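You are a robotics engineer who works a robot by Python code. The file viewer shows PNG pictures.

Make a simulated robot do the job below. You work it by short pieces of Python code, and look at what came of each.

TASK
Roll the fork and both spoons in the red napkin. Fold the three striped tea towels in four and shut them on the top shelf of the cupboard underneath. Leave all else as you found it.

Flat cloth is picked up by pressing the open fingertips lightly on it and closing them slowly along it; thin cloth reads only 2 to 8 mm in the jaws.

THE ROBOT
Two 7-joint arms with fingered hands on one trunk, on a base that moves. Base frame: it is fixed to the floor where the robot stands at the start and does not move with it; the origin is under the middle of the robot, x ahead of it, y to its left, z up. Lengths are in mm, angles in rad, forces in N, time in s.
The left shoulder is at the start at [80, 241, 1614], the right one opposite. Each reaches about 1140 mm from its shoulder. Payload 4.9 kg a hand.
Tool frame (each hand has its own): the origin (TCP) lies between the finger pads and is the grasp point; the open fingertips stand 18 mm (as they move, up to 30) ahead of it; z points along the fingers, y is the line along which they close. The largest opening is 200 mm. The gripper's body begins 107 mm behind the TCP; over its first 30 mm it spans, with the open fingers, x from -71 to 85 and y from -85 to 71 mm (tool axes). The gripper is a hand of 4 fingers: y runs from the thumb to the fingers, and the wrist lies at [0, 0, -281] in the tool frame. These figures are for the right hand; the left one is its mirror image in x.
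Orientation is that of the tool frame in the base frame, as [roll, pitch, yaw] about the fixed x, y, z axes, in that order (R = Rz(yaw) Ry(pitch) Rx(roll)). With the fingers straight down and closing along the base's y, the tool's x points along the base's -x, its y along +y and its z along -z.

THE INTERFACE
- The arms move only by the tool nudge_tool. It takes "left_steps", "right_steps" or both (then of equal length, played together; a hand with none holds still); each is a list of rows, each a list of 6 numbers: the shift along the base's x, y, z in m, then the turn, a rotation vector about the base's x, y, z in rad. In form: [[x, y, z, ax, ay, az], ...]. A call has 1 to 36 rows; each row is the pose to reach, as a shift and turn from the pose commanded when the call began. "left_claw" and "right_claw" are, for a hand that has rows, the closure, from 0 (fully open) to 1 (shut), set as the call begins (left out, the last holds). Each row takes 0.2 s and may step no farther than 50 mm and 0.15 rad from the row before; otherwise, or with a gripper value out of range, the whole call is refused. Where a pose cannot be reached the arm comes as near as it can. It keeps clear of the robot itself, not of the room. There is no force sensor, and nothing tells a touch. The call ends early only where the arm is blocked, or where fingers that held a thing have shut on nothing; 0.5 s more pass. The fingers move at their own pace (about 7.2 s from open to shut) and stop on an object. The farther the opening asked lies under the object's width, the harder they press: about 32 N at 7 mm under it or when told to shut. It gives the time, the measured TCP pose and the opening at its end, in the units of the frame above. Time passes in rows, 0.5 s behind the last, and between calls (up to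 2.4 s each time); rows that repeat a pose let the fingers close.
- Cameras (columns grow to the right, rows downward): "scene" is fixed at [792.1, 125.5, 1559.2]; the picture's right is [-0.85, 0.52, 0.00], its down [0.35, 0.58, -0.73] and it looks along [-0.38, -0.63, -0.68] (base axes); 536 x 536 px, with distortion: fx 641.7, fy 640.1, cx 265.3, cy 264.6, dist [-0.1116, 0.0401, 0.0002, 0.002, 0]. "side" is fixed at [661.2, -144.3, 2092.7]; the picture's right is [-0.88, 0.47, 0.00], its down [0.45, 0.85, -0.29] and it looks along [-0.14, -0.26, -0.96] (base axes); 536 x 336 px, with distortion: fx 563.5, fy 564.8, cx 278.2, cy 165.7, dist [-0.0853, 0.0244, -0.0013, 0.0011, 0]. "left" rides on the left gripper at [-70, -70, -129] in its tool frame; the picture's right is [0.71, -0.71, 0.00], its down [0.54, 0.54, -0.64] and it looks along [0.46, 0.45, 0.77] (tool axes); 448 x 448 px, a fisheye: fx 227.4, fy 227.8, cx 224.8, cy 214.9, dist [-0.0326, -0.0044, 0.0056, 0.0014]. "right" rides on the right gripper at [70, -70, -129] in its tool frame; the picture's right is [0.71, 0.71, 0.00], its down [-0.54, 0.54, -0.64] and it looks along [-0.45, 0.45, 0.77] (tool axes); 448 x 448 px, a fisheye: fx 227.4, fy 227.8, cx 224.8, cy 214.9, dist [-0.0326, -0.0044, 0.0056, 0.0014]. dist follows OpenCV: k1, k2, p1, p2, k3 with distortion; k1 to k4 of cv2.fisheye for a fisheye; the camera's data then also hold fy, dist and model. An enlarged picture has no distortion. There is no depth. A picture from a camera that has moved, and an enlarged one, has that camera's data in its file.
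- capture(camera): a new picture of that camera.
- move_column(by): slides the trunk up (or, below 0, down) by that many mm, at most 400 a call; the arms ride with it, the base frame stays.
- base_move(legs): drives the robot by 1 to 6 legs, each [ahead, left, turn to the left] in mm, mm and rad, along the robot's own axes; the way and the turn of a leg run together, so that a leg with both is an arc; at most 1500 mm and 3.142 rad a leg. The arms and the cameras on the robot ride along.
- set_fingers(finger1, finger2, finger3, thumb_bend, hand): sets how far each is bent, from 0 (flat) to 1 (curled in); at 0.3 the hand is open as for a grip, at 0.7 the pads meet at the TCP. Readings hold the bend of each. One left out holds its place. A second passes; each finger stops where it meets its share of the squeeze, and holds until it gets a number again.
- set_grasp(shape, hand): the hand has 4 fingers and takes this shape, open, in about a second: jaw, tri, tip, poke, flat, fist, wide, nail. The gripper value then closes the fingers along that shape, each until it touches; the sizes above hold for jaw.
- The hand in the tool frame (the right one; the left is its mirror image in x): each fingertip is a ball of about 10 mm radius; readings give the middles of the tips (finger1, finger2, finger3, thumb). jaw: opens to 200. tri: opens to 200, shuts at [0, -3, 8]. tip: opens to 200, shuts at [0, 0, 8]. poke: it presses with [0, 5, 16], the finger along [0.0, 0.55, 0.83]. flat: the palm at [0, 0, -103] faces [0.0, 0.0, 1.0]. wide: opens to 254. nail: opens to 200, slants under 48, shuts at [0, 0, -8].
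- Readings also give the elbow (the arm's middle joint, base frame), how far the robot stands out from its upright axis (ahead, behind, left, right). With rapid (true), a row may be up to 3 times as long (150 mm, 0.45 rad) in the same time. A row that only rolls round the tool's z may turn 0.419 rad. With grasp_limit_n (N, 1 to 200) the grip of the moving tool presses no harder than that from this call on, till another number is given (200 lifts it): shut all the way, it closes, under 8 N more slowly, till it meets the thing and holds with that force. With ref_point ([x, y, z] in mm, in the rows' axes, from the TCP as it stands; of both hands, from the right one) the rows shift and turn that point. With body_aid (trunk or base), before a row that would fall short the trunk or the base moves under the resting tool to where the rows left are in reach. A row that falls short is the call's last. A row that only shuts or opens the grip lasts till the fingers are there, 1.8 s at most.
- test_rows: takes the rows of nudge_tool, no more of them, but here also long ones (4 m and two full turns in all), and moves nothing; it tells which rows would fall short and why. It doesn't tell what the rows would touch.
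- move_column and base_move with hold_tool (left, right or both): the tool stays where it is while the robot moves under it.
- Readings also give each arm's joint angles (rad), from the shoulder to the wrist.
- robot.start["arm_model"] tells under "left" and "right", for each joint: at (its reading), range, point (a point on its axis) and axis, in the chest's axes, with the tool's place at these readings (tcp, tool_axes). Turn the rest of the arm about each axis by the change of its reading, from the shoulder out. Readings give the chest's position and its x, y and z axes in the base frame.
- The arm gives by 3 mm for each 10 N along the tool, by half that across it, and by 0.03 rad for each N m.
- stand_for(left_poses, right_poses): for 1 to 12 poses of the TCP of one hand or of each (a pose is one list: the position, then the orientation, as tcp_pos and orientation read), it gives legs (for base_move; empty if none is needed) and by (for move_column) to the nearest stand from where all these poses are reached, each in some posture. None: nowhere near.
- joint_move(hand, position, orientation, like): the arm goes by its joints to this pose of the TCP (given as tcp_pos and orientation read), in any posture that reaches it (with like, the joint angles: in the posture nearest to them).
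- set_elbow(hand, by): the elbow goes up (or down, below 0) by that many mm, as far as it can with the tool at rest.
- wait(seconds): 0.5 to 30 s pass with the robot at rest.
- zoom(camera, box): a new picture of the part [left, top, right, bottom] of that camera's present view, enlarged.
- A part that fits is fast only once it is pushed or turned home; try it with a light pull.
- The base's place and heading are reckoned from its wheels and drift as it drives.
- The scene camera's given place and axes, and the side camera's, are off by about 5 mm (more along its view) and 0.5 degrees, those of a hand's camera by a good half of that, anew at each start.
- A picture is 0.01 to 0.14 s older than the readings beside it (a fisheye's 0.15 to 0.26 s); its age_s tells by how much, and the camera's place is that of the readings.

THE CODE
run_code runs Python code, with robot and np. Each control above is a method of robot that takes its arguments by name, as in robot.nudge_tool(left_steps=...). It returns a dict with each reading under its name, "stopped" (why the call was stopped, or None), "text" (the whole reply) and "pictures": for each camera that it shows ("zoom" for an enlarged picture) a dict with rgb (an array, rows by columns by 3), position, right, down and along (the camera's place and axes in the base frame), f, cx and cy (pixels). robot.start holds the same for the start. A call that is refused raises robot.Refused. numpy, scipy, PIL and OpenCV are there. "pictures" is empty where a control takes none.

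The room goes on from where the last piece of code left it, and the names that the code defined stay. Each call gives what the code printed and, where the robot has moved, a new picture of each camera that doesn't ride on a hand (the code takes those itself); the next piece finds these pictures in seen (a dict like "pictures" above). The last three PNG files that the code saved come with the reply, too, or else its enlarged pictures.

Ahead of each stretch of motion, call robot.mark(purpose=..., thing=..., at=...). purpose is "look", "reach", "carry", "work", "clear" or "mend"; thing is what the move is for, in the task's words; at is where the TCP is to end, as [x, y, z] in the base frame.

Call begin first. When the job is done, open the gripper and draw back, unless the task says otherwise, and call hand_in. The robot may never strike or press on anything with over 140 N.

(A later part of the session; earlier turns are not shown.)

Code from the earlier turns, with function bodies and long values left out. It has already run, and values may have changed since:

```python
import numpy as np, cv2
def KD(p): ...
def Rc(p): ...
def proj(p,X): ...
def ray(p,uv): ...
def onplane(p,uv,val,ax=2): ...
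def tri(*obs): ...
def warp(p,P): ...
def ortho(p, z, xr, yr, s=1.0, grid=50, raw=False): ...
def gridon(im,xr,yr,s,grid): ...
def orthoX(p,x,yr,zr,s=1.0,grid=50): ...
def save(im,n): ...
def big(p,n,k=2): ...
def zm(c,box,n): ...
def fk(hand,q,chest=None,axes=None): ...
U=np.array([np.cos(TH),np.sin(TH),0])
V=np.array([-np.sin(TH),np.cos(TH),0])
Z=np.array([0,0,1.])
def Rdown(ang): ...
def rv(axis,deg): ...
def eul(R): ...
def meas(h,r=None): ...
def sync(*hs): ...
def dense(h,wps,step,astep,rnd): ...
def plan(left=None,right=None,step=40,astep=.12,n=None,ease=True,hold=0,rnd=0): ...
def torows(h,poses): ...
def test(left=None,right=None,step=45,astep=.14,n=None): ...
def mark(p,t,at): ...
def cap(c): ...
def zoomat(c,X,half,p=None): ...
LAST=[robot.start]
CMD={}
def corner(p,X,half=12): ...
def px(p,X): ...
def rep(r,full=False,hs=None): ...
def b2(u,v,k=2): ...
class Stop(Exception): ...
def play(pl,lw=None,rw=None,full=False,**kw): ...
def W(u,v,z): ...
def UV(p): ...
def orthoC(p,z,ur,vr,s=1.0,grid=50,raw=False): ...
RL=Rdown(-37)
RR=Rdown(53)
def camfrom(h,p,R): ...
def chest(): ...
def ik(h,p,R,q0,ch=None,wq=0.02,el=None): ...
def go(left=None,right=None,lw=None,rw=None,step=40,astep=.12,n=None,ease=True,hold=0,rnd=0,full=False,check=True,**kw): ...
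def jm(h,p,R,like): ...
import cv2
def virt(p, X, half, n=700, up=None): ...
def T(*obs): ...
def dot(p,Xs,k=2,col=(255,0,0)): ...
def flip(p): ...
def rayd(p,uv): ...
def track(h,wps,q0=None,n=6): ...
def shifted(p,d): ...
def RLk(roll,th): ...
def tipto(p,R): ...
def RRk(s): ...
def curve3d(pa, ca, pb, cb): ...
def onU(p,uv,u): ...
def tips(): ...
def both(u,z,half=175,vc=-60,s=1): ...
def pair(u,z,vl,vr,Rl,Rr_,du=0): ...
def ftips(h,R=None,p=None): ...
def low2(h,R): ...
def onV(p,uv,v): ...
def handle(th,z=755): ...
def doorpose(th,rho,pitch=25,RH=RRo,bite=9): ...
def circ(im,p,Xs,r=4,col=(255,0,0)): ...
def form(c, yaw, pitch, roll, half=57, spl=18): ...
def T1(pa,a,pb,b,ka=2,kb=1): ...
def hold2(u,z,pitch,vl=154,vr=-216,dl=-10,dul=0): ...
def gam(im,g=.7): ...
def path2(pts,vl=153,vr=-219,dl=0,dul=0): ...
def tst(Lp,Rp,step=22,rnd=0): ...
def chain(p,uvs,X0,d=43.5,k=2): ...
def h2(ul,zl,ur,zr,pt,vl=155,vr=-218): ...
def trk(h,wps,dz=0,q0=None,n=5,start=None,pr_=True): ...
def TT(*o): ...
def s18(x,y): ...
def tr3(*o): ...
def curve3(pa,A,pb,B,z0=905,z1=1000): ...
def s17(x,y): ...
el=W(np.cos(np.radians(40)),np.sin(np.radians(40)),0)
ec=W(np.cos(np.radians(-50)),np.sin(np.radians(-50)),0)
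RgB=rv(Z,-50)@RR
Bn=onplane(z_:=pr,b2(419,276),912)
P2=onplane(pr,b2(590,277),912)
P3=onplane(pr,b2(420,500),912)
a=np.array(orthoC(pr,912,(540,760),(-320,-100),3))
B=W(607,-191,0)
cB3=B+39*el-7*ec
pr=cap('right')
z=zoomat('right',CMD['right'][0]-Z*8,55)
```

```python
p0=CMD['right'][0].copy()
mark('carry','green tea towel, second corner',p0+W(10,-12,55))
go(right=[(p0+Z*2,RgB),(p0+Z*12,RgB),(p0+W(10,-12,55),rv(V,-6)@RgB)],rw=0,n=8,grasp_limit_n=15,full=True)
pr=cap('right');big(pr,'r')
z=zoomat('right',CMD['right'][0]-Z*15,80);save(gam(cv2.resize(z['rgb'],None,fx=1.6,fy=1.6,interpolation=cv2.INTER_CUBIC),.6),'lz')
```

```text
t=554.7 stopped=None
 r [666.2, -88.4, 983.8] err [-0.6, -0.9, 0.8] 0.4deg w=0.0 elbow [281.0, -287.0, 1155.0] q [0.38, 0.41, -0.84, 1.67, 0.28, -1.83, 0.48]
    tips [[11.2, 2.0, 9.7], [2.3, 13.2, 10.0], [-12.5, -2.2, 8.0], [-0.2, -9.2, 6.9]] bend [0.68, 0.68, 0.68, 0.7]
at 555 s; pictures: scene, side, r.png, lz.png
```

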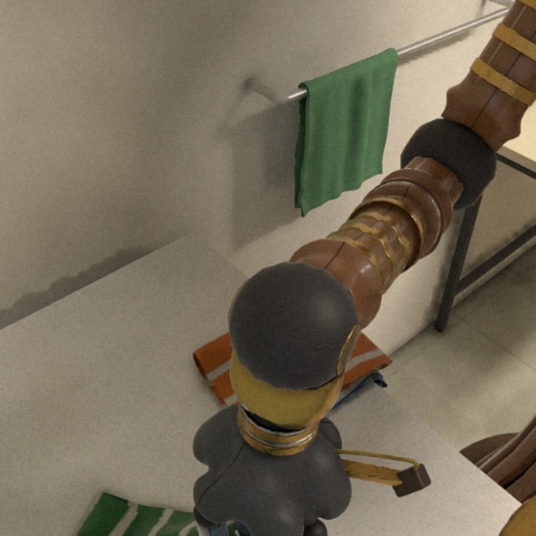

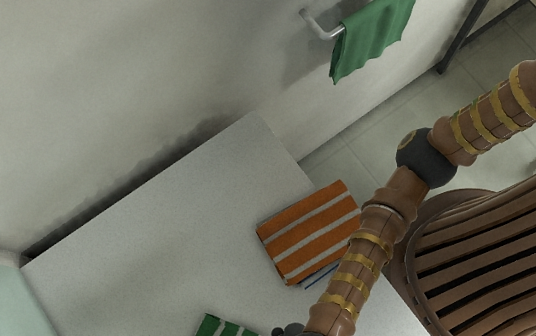

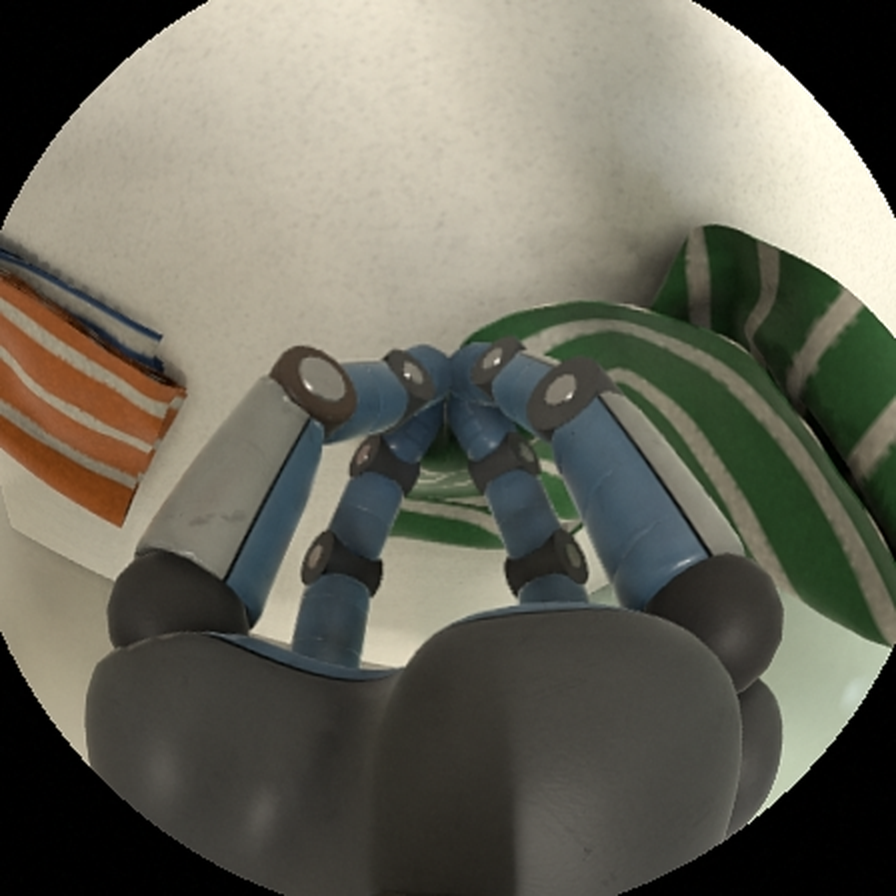

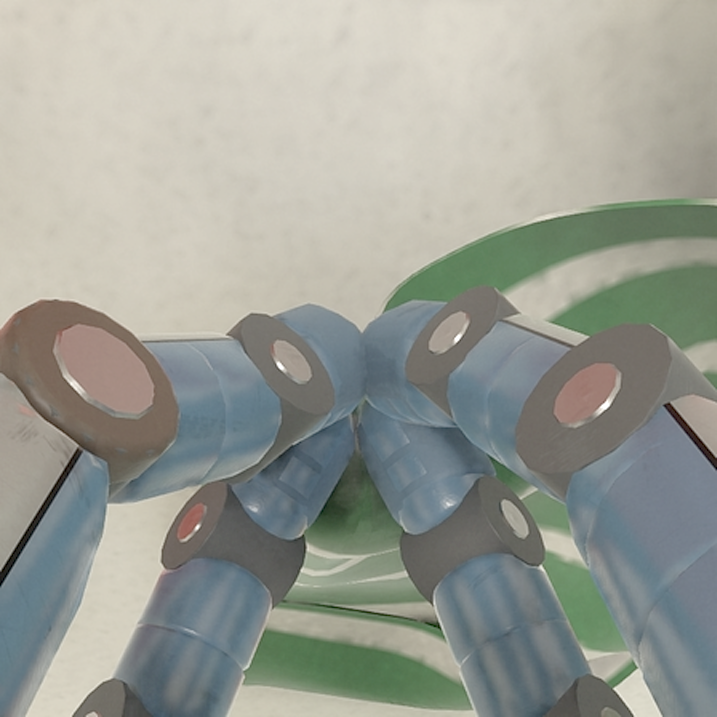

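```python
def g2(ul,zl,ur,zr,pt,vl=150,vr=-205):
    return tipto(W(ul,vl,zl),rv(V,pt)@RL),tipto(W(ur,vr,zr),rv(V,pt)@RR)
Lh,Rh=g2(680,1165,680,1165,-42,vl=142,vr=-198)
Lp=[tipto(W(740,40,1145),rv(V,-36)@rv(U,-10)@RL),Lh];Rp=[tipto(W(665,-195,1075),rv(V,-24)@rv(Z,-25)@RR),Rh]
print(tst(Lp,Rp,24))
mark('carry','green tea towel',Lh[0])
go(left=Lp,right=Rp,step=22,full=True)
r=robot.move_column(by=60);LAST[0]=r
for h in ('left','right'): CMD[h]=(CMD[h][0]+Z*60,CMD[h][1])
rep(r,hs=['left','right'])
pl=cap('left'); big(pl,'l');pr=cap('right'); big(pr,'r')
```

```text
every row is in reach
t=560.3 stopped=None
 l [647.0, 234.6, 1172.5] err [0.7, 0.4, -0.7] 0.3deg w=0.0 elbow [147.0, 237.0, 1109.0] q [0.0, 0.06, -0.09, 2.34, -0.14, -1.67, -0.63]
    tips [[-9.0, 0.8, 12.5], [0.6, 13.5, 12.1], [8.1, 2.1, 12.5], [0.3, -7.6, 11.5]] bend [0.66, 0.66, 0.67, 0.7]
 r [692.9, -102.2, 1173.9] err [-0.7, 0.3, 0.7] 0.5deg w=0.0 elbow [230.0, -325.0, 1138.1] q [0.73, 0.34, -1.14, 2.19, 0.08, -1.62, -0.39]
    tips [[11.2, 2.0, 9.7], [2.3, 13.2, 10.0], [-12.5, -2.2, 8.0], [-0.2, -9.2, 6.9]] bend [0.68, 0.68, 0.69, 0.7]
t=561.6 stopped=None
 l [646.4, 234.8, 1232.4] err [0.1, 0.6, -0.8] 0.3deg w=0.0 elbow [146.0, 237.0, 1170.0] q [-0.03, 0.06, -0.05, 2.34, -0.14, -1.67, -0.63]
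 r [692.5, -102.7, 1233.6] err [-1.1, -0.2, 0.4] 0.4deg w=0.0 elbow [229.0, -325.0, 1199.0] q [0.74, 0.34, -1.14, 2.19, 0.08, -1.62, -0.39]
at 562 s; pictures: scene, side, l.png, r.png
```

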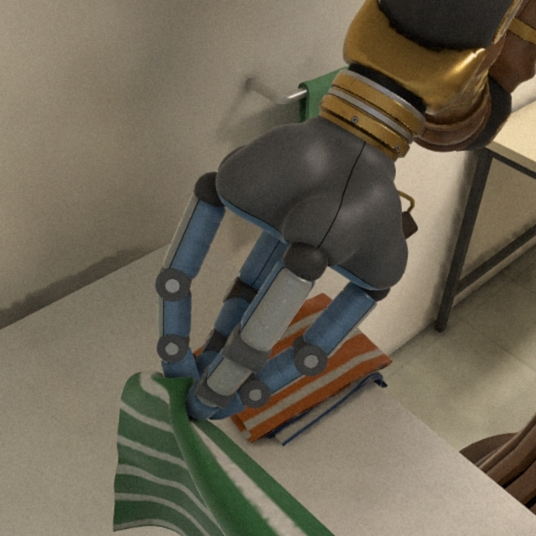

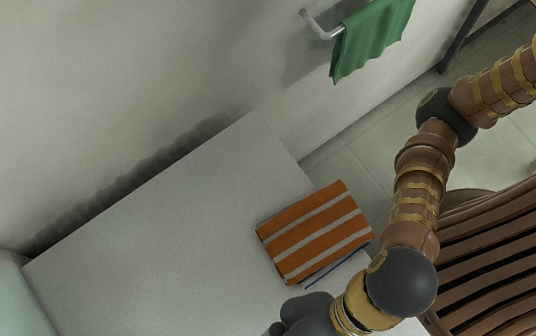

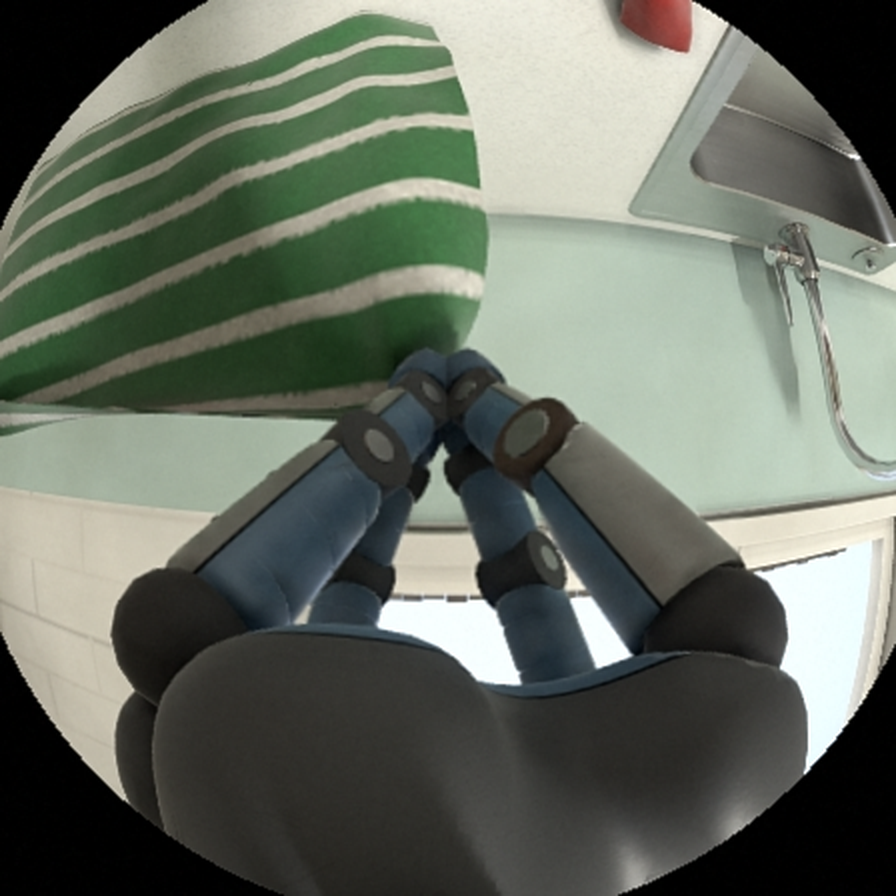

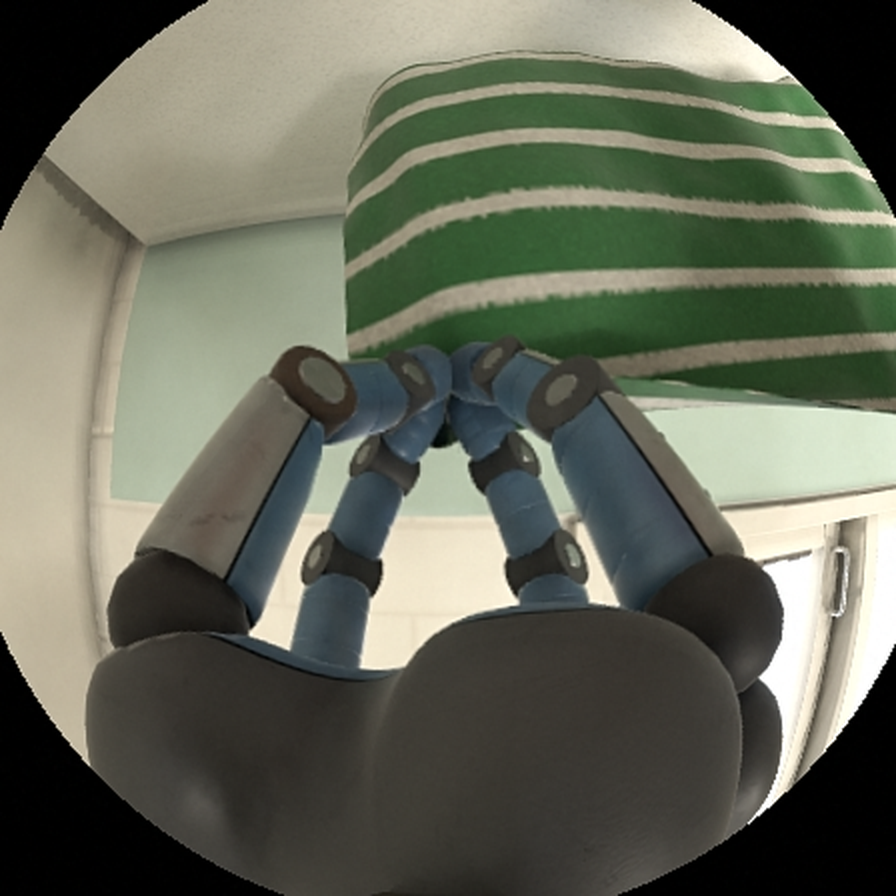

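```python
ps=cap('scene')
za=zoomat('right',W(740,-230,1040),130);zb=zoomat('left',W(740,150,1040),130);zc=zoomat('scene',W(720,-220,1080),140)
save(gam(np.hstack([cv2.resize(z['rgb'],(720,720),interpolation=cv2.INTER_CUBIC) for z in (za,zb)])),'a')
save(gam(cv2.resize(zc['rgb'],None,fx=1.7,fy=1.7,interpolation=cv2.INTER_CUBIC)),'b')
print(T1(pr,(368,112),ps,(114,531)))
```

```text
(array([ 747.1, -261.9,  995.9]), [5.1, 5.1])
at 564 s; pictures: a.png, b.png
```

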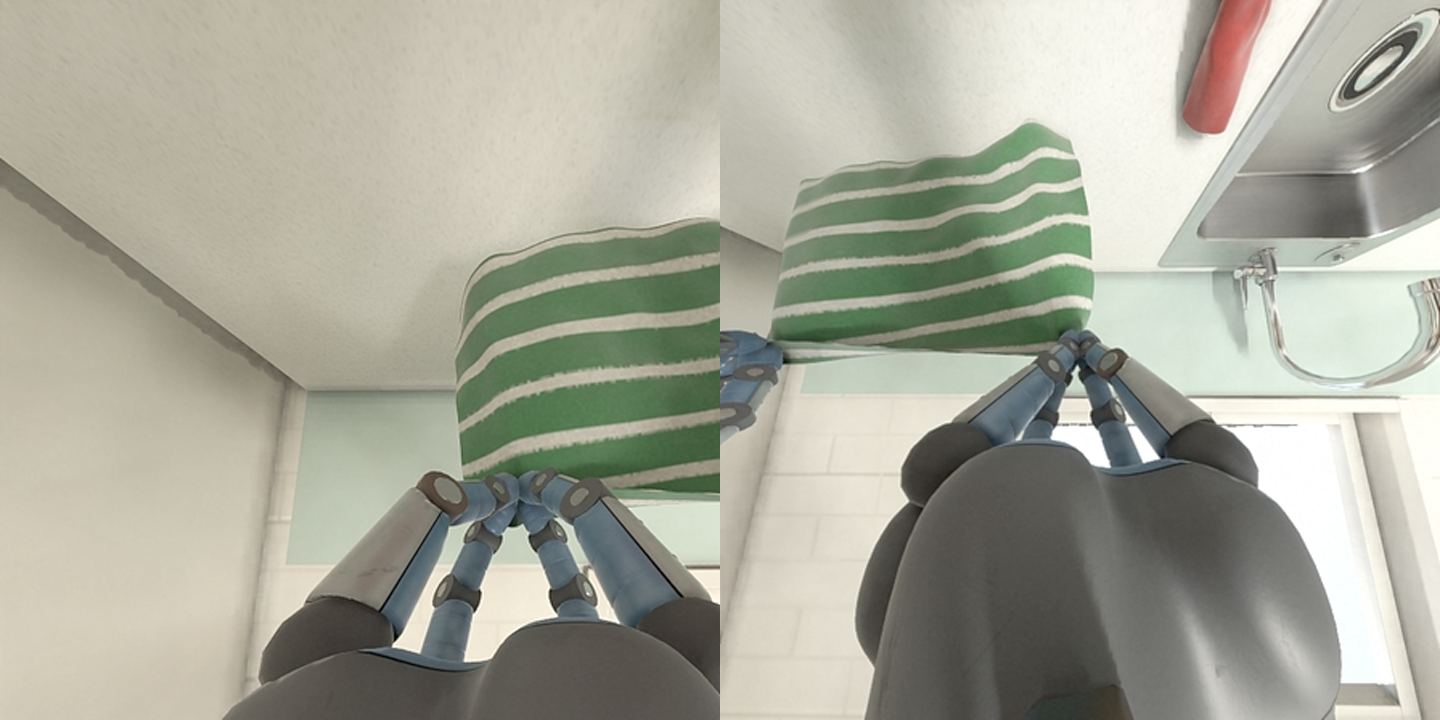

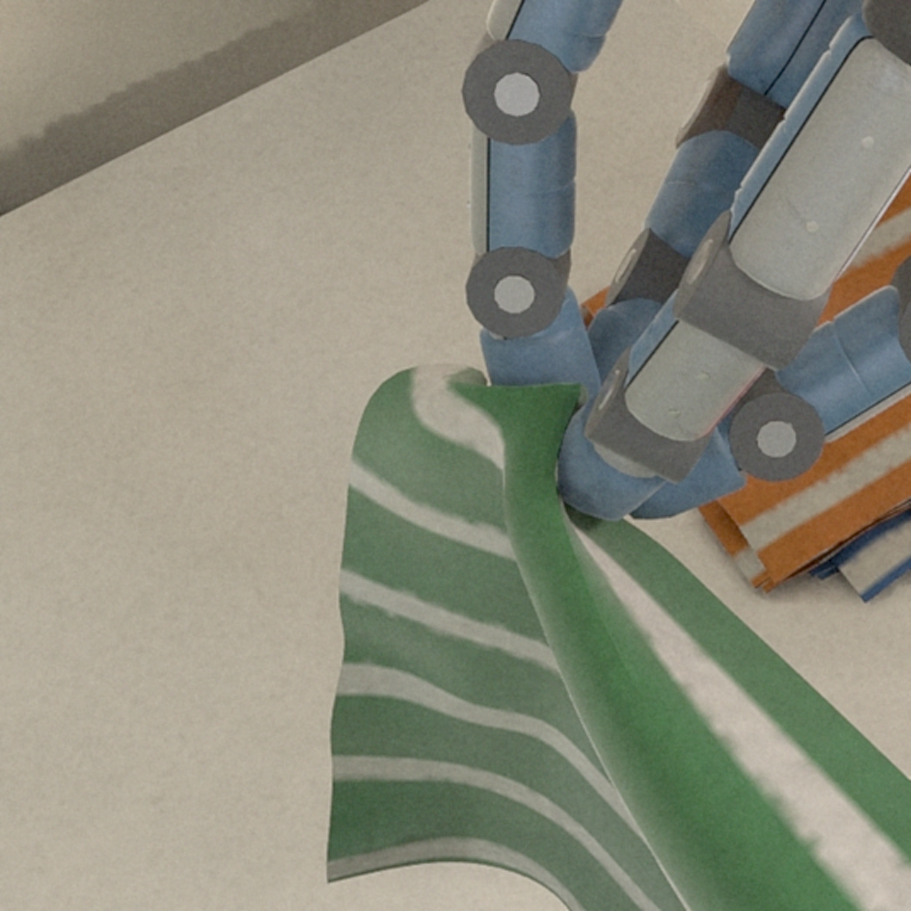

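```python
def g3(u,z,pt,k=1.,vl=148,vr=-200,dul=0,dl=0,kl=None):
    kl=k if kl is None else kl
    return tipto(W(u+dul,vl,z+dl),rv(V,pt)@rv(Z,20*kl)@rv(U,16*kl)@RL),tipto(W(u,vr,z),rv(V,pt)@rv(Z,-35*k)@RR)
for u,z,pt in [(575,1200,-36),(575,1200,-40),(590,1205,-36),(600,1205,-38)]:
    Lh,Rh=g3(u,z,pt);t=tst([Lh],[Rh],20);print(u,z,pt,t)
    if 'every row' in t: break
```

```text
575 1200 -36 every row is in reach
at 566 s; pictures: scene, side
```

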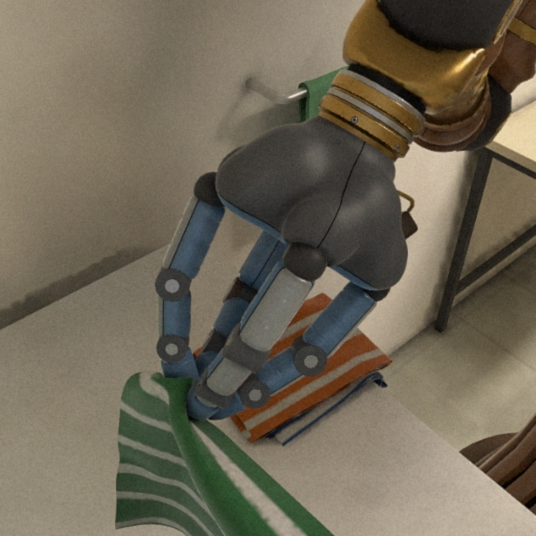

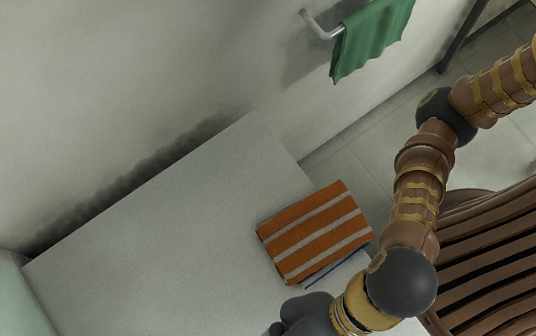

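```python
Lh,Rh=g3(575,1200,-36,vl=142,vr=-200)
mark('carry','green tea towel',Lh[0])
go(left=[Lh],right=[Rh],step=20,astep=.08)
pl=cap('left'); big(pl,'l');pr=cap('right'); big(pr,'r');ps=cap('scene');big(ps,'s')
```

```text
t=568.8 stopped=None
 l [544.6, 217.4, 1208.9] err [-0.1, 0.3, -0.3] 0.3deg w=0.0 elbow [123.0, 227.0, 1167.0] q [-0.16, 0.01, -0.17, 2.39, -0.52, -1.98, -0.2]
 r [589.6, -118.4, 1210.0] err [-1.2, 0.5, 1.1] 0.4deg w=0.0 elbow [120.0, -229.0, 1167.0] q [0.78, -0.0, -1.06, 2.38, -0.08, -1.75, -0.08]
at 570 s; pictures: scene, side, l.png, r.png, s.png
```

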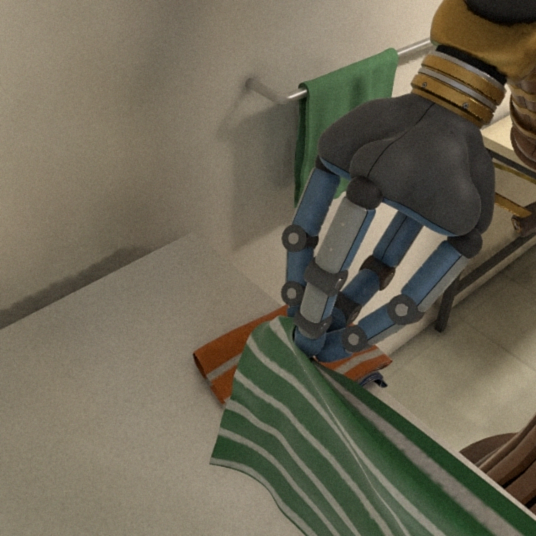

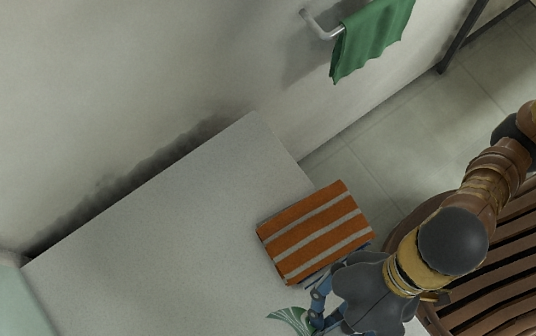

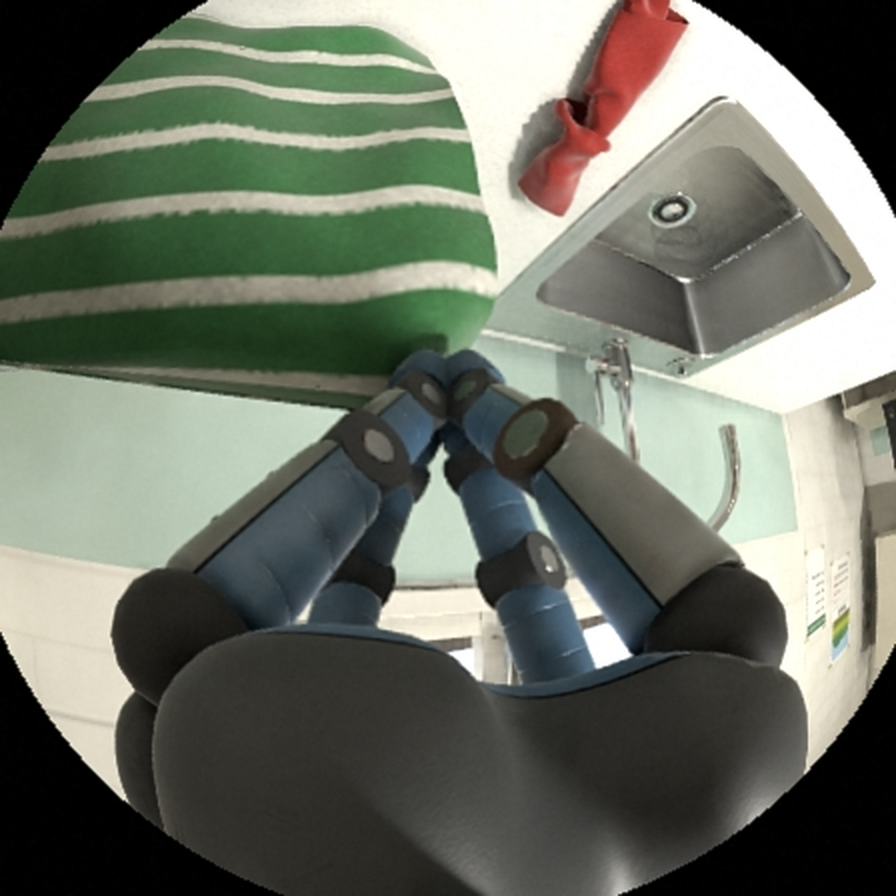

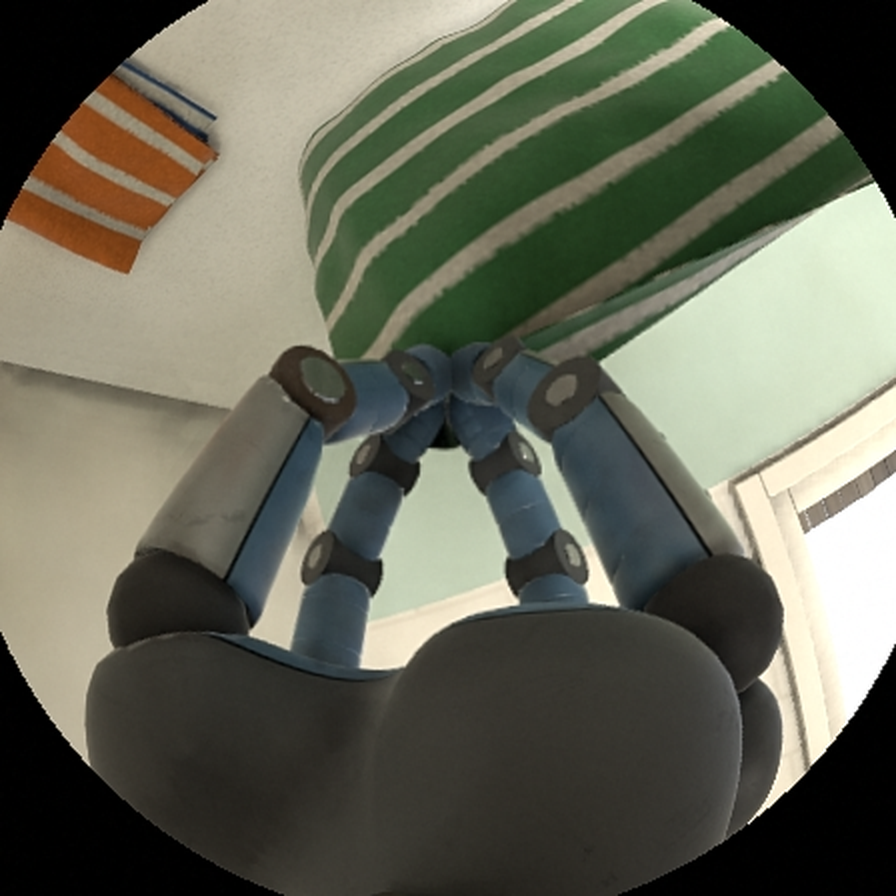

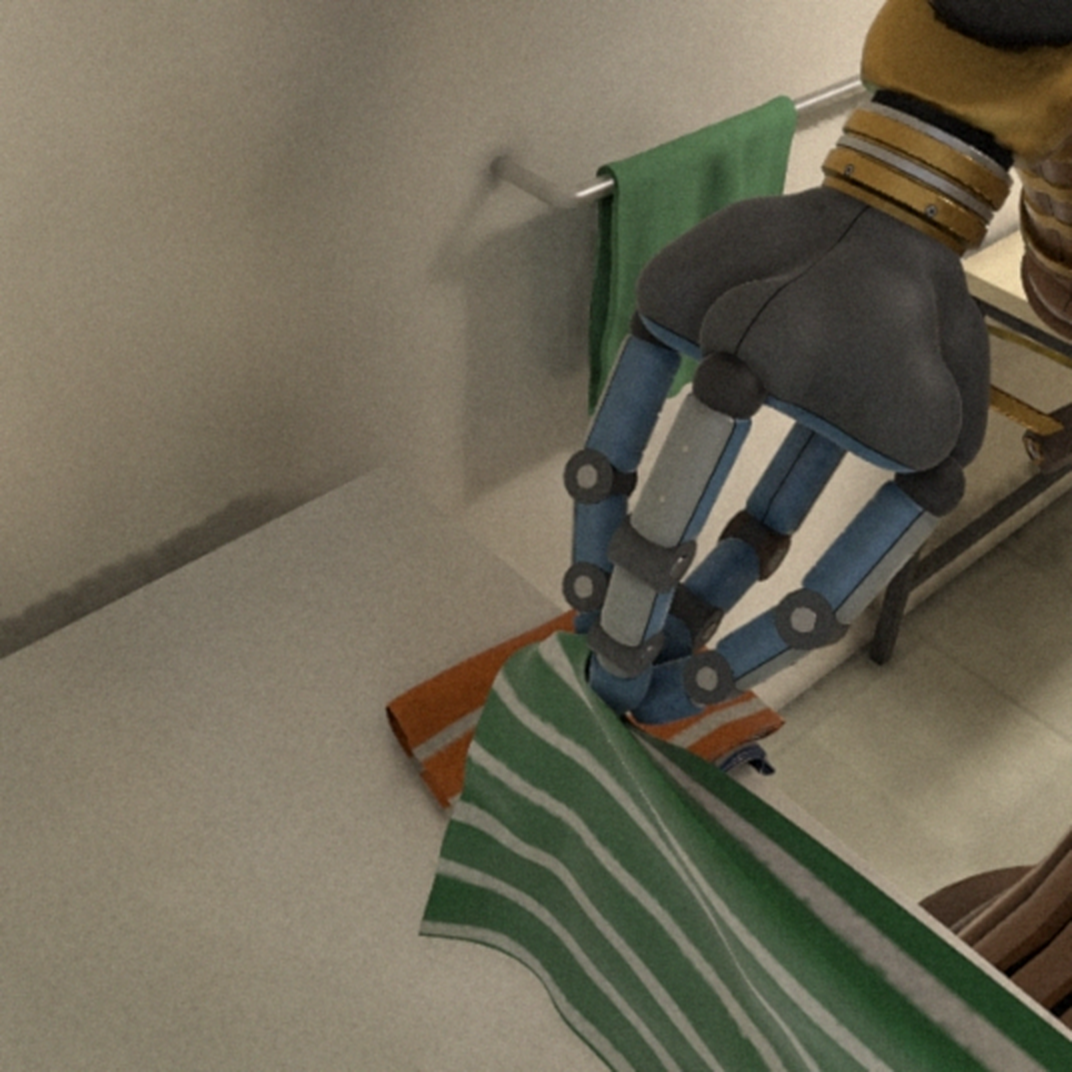

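```python
for u0,z0 in [(545,1180),(552,1180),(560,1182),(568,1182)]:
    pts=[(u0,z0,-38),(u0+8,1160,-39),(604,1130,-40),(680,1068,-40),(755,1012,-40)]
    a=[g3(u,z,pt,vl=142,vr=-200) for u,z,pt in pts];Lp=[x[0] for x in a];Rp=[x[1] for x in a]
    t=tst(Lp,Rp);print(u0,z0,t)
    if 'every row' in t: break
mark('work','green tea towel, first fold',Lp[-1][0])
go(left=Lp,right=Rp,step=20)
pl=cap('left'); big(pl,'l');pr=cap('right'); big(pr,'r');ps=cap('scene')
a=np.array(orthoC(pl,912,(540,860),(-100,260),1.4));b=np.array(orthoC(pr,912,(540,860),(-330,30),1.4));c_=np.array(orthoC(ps,912,(540,860),(-330,-100),1.4))
save(gam(np.hstack([a,b,c_])),'a')
```

```text
545 1180 every row is in reach
t=576.1 stopped=None
 l [721.6, 241.9, 1021.0] err [-0.7, -0.1, 0.2] 0.4deg w=0.0 elbow [175.0, 228.0, 1175.0] q [-0.09, 0.12, -0.1, 1.72, -0.44, -1.37, -0.03]
 r [766.5, -93.9, 1020.5] err [-2.0, 0.1, 0.1] 0.5deg w=0.0 elbow [209.0, -295.0, 1187.0] q [0.66, 0.26, -1.09, 1.67, 0.01, -1.12, 0.18]
at 577 s; pictures: scene, side, l.png, r.png, a.png
```

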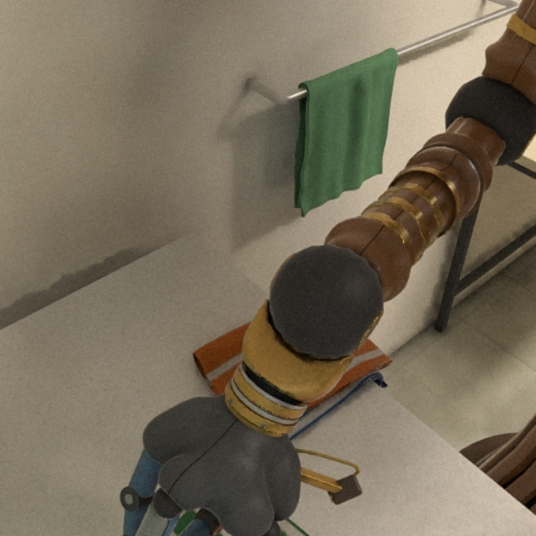

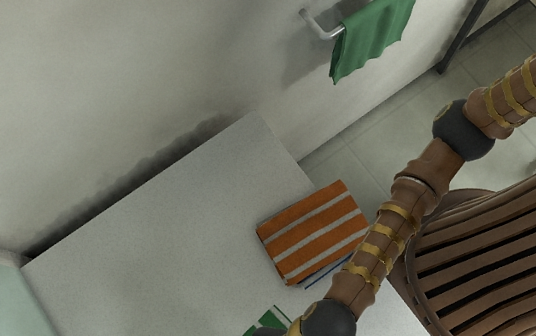

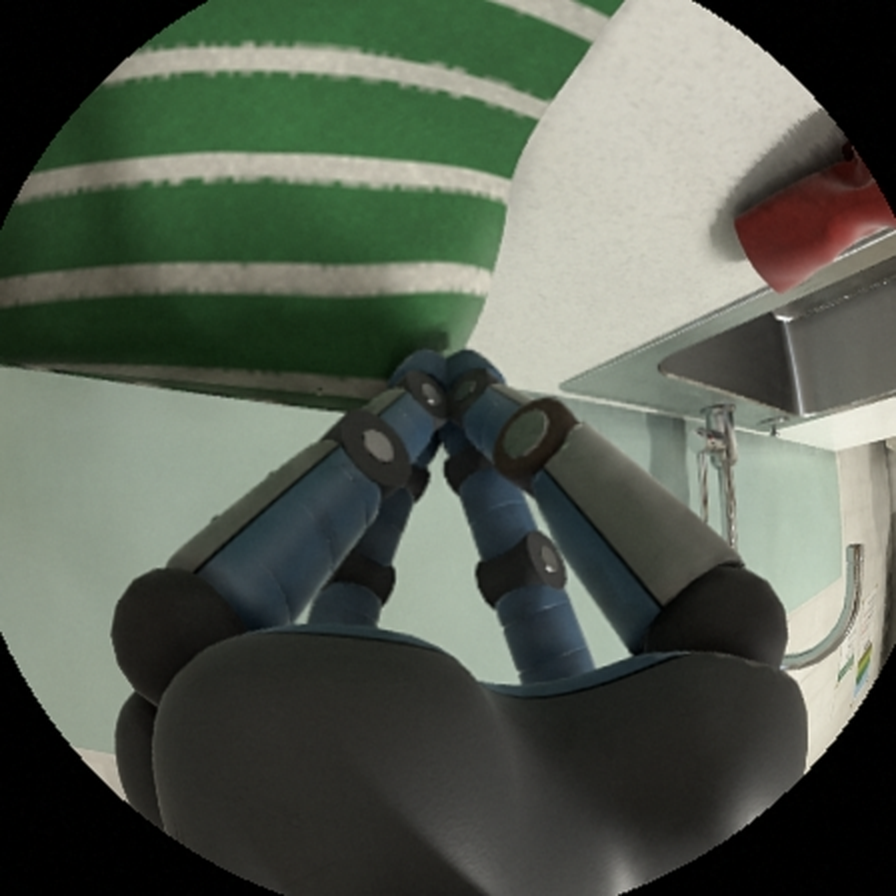

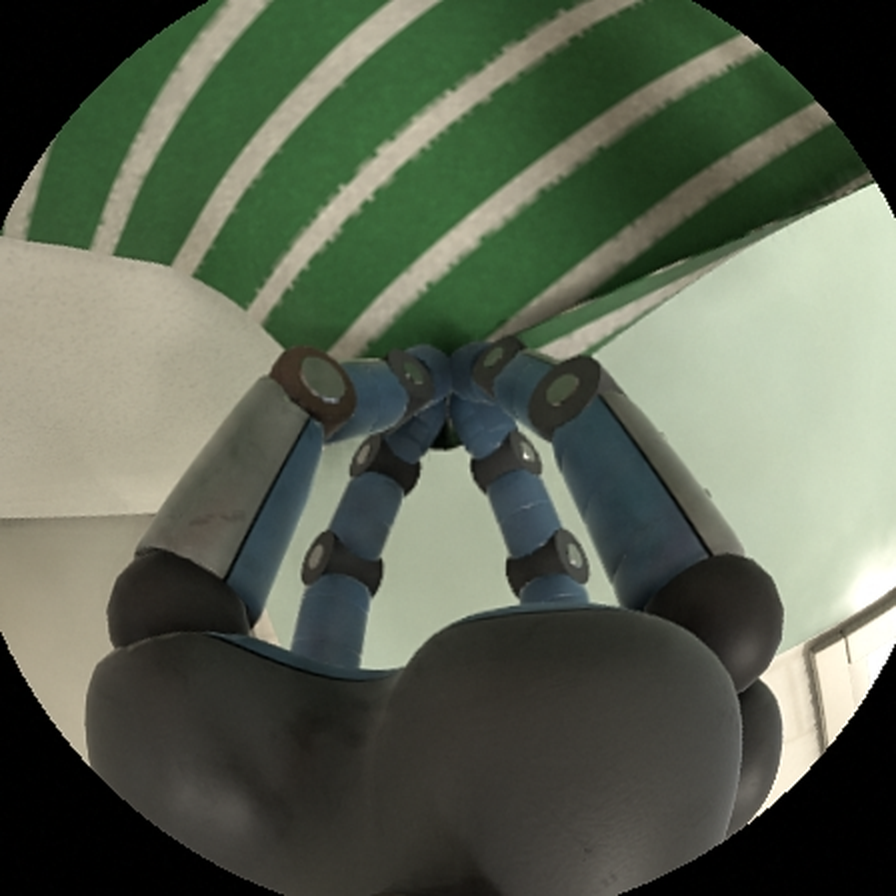

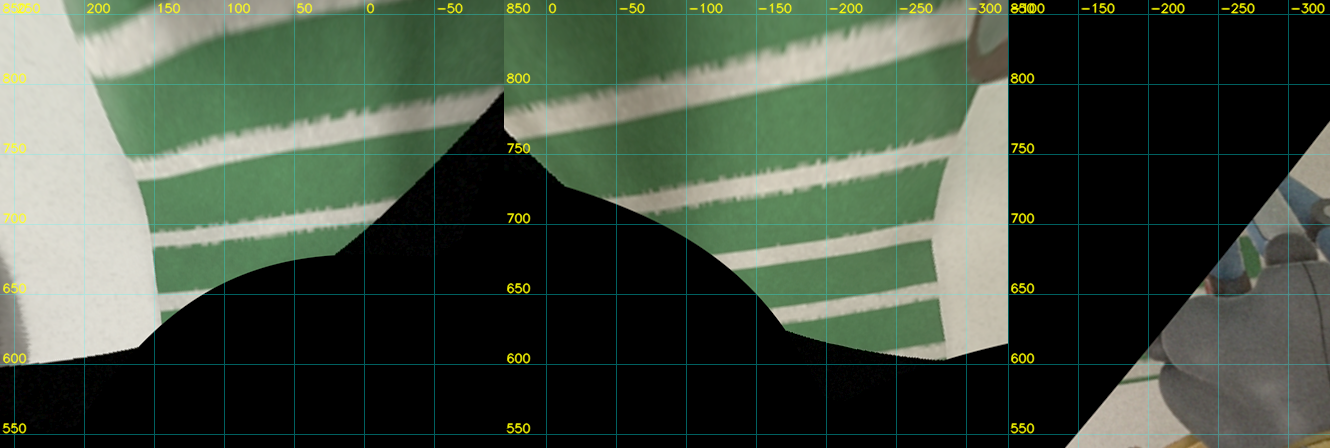

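```python
ph=7.3;eu=rv(Z,ph)@U;ev=rv(Z,ph)@V;O=W(603,-285,0)
def g4(al,hl,ar,hr,ptl,ptr,k,bl=403,br=59):
    Rl=rv(Z,ph*(1-k))@rv(V,ptl)@rv(Z,20*k)@rv(U,16+4*(1-k))@RL
    Rr=rv(Z,ph*(1-k))@rv(V,ptr)@rv(Z,-35*k)@RR
    return tipto(O+al*eu+bl*ev+Z*(918+hl),Rl),tipto(O+ar*eu+br*ev+Z*(918+hr),Rr)
a=[g4(170,112,150,110,-39,-38,.8,br=62),g4(128,118,125,118,-38,-32,.55),g4(88,86,89,84,-36,-21,.3),g4(53,54,54,50,-34,-11,.1),g4(36,38,37,32,-33,-6,0)]
Lp=[x[0] for x in a];Rp=[x[1] for x in a];print(tst(Lp,Rp,14))
mark('work','green tea towel, first fold',Lp[-1][0])
go(left=Lp,right=Rp,step=15)
pl=cap('left');pr=cap('right');ps=cap('scene')
big(pl,'l');big(pr,'r')
a=np.array(orthoC(pl,913,(500,820),(-150,210),1.5));b=np.array(orthoC(pr,913,(500,820),(-350,10),1.5))
save(gam(np.hstack([a,b])),'a')
```

```text
every row is in reach
t=583.3 stopped=None
 l [560.3, 195.3, 964.6] err [-0.4, 0.5, -0.1] 0.2deg w=0.0 elbow [65.0, 235.0, 1165.0] q [-0.21, -0.12, -0.22, 1.84, -0.66, -1.51, -0.03]
 r [654.3, -132.7, 961.7] err [-1.5, -0.8, 0.8] 0.3deg w=0.0 elbow [263.0, -349.0, 1219.0] q [0.72, 0.46, -1.25, 1.58, 0.4, -1.61, -0.49]
at 583 s; pictures: scene, side, l.png, r.png, a.png
```

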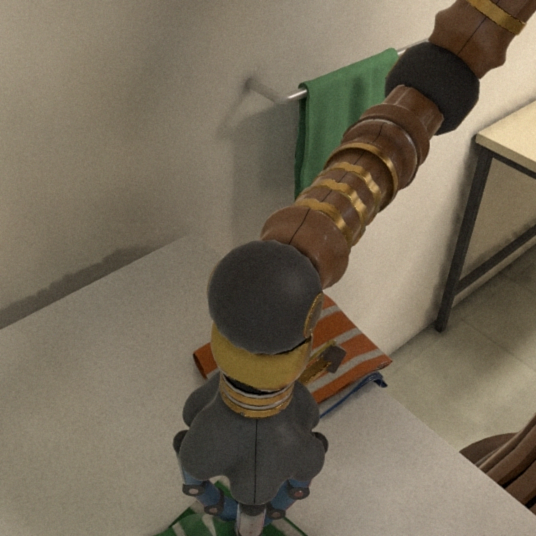

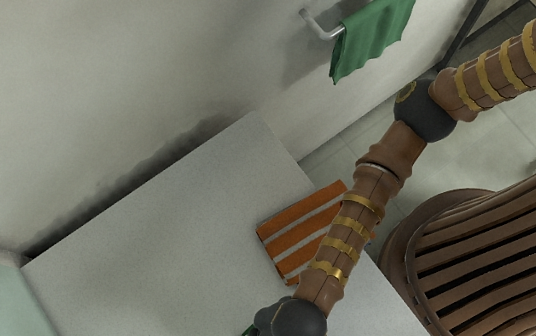

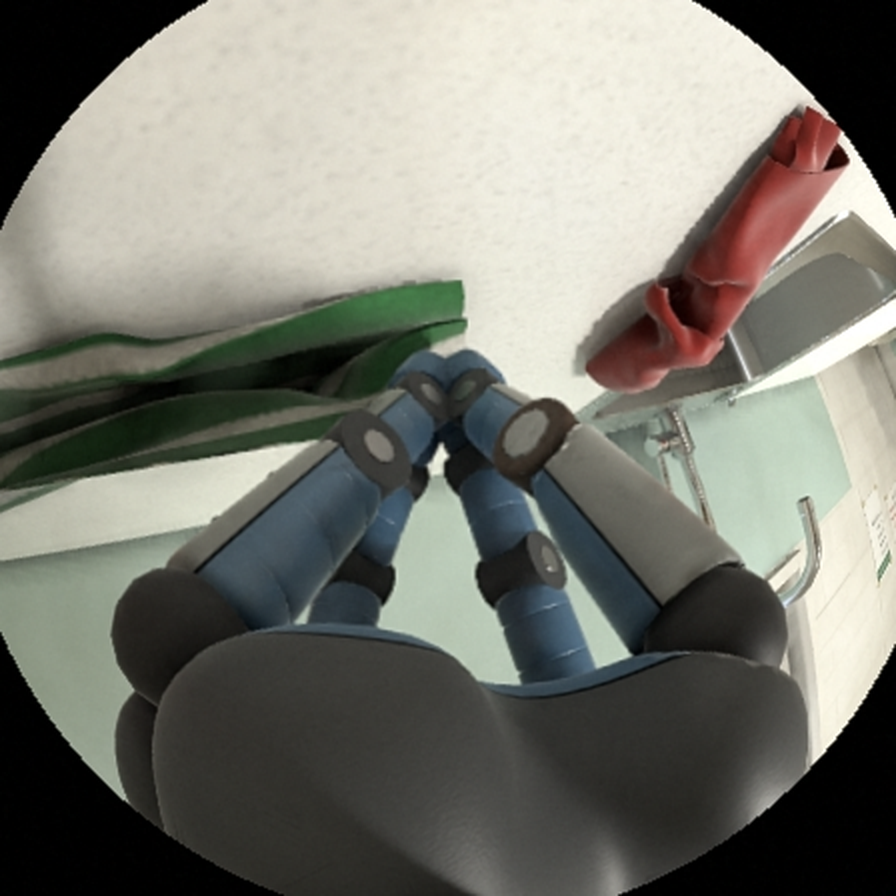

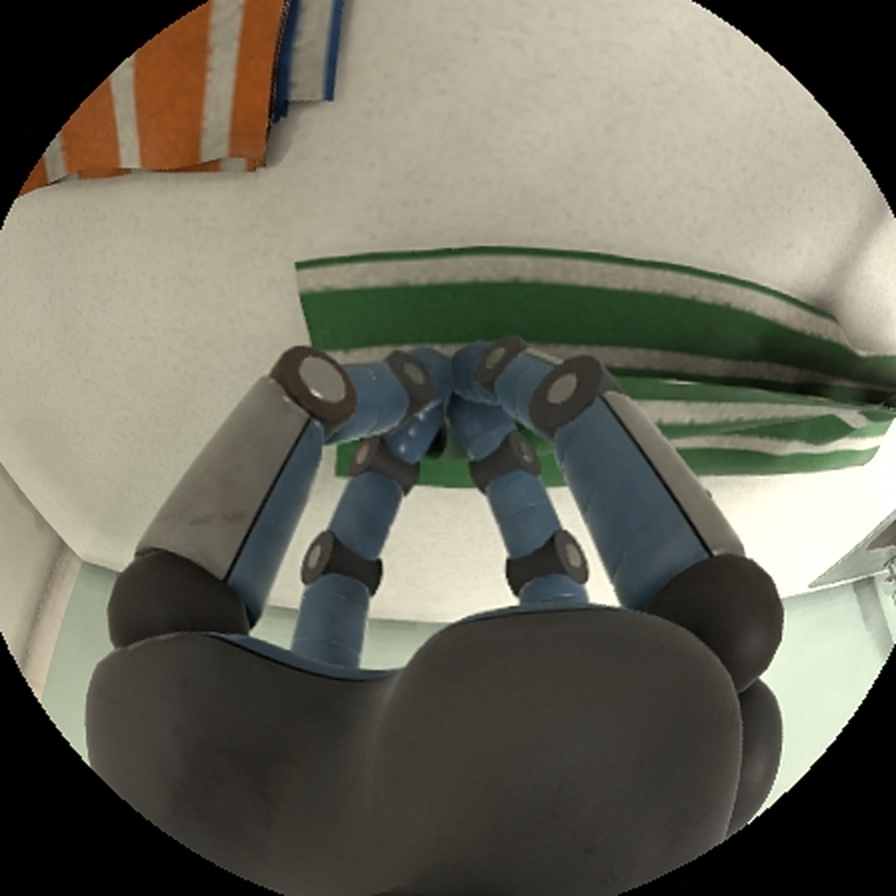

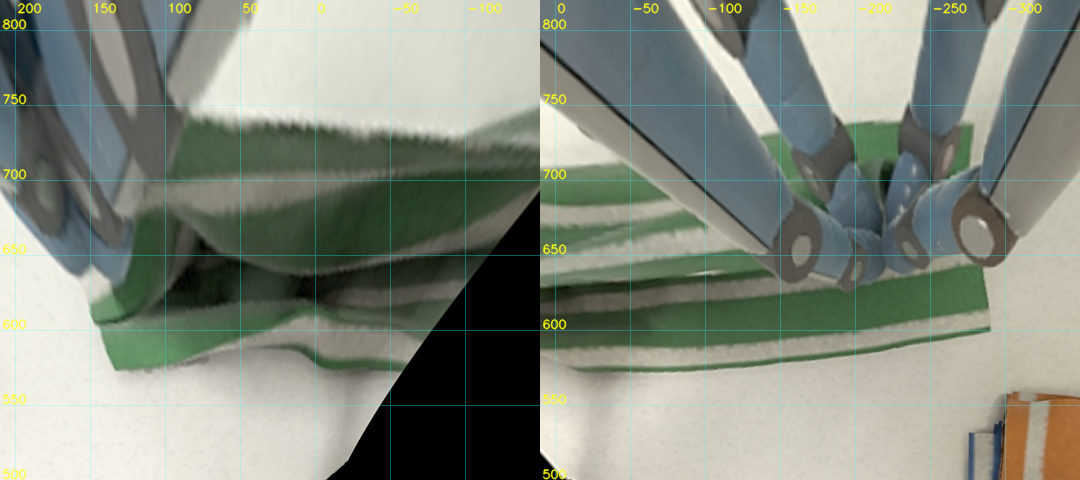

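```python
z=zoomat('left',W(585,60,915),85);save(gam(cv2.resize(flip(z)['rgb'],None,fx=2,fy=2,interpolation=cv2.INTER_CUBIC),.6),'lz')
```

```text
at 586 s; pictures: lz.png
```

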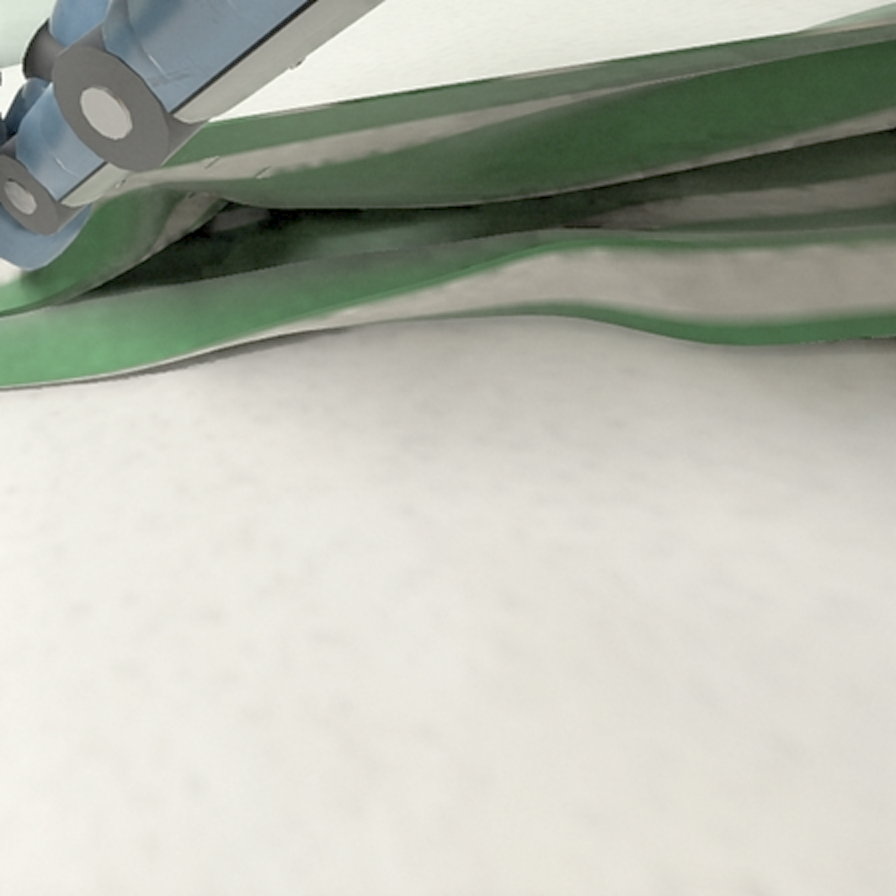

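```python
def g5(ul,zl,ur,zr,ptl,ptr,vl,vr,yaw=0):
    return tipto(W(ul,vl,zl),rv(Z,yaw)@rv(V,ptl)@rv(U,19)@RL),tipto(W(ur,vr,zr),rv(Z,yaw)@rv(V,ptr)@RR)
a=[g4(80,84,82,80,-34,-14,0),g5(700,1032,722,1024,-34,-22,128,-213,5),g5(770,1025,752,1016,-34,-24,130,-212,2),g5(812,1014,768,1012,-34,-24,128,-214,0)]
Lp=[x[0] for x in a];Rp=[x[1] for x in a];print(tst(Lp,Rp,14))
mark('mend','green tea towel, tucked hem',Lp[-1][0])
go(left=Lp,right=Rp,step=17)
pl=cap('left');pr=cap('right');ps=cap('scene')
big(pl,'l');big(pr,'r')
a=np.array(orthoC(pl,912,(540,860),(-100,260),1.4));b=np.array(orthoC(pr,912,(540,860),(-330,30),1.4));c_=np.array(orthoC(ps,912,(540,860),(-330,-100),1.4))
save(gam(np.hstack([a,b,c_])),'a')
```

```text
every row is in reach
t=591.5 stopped=None
 l [780.9, 235.4, 1022.2] err [-0.1, -0.0, -0.4] 0.1deg w=0.0 elbow [240.0, 219.0, 1195.0] q [-0.1, 0.28, -0.13, 1.52, -0.49, -1.37, -0.32]
 r [785.0, -106.4, 1023.1] err [-0.9, -0.7, 1.1] 0.2deg w=0.0 elbow [317.0, -344.0, 1246.0] q [0.56, 0.57, -1.14, 1.51, 0.33, -1.36, -0.31]
at 592 s; pictures: scene, side, l.png, r.png, a.png
```

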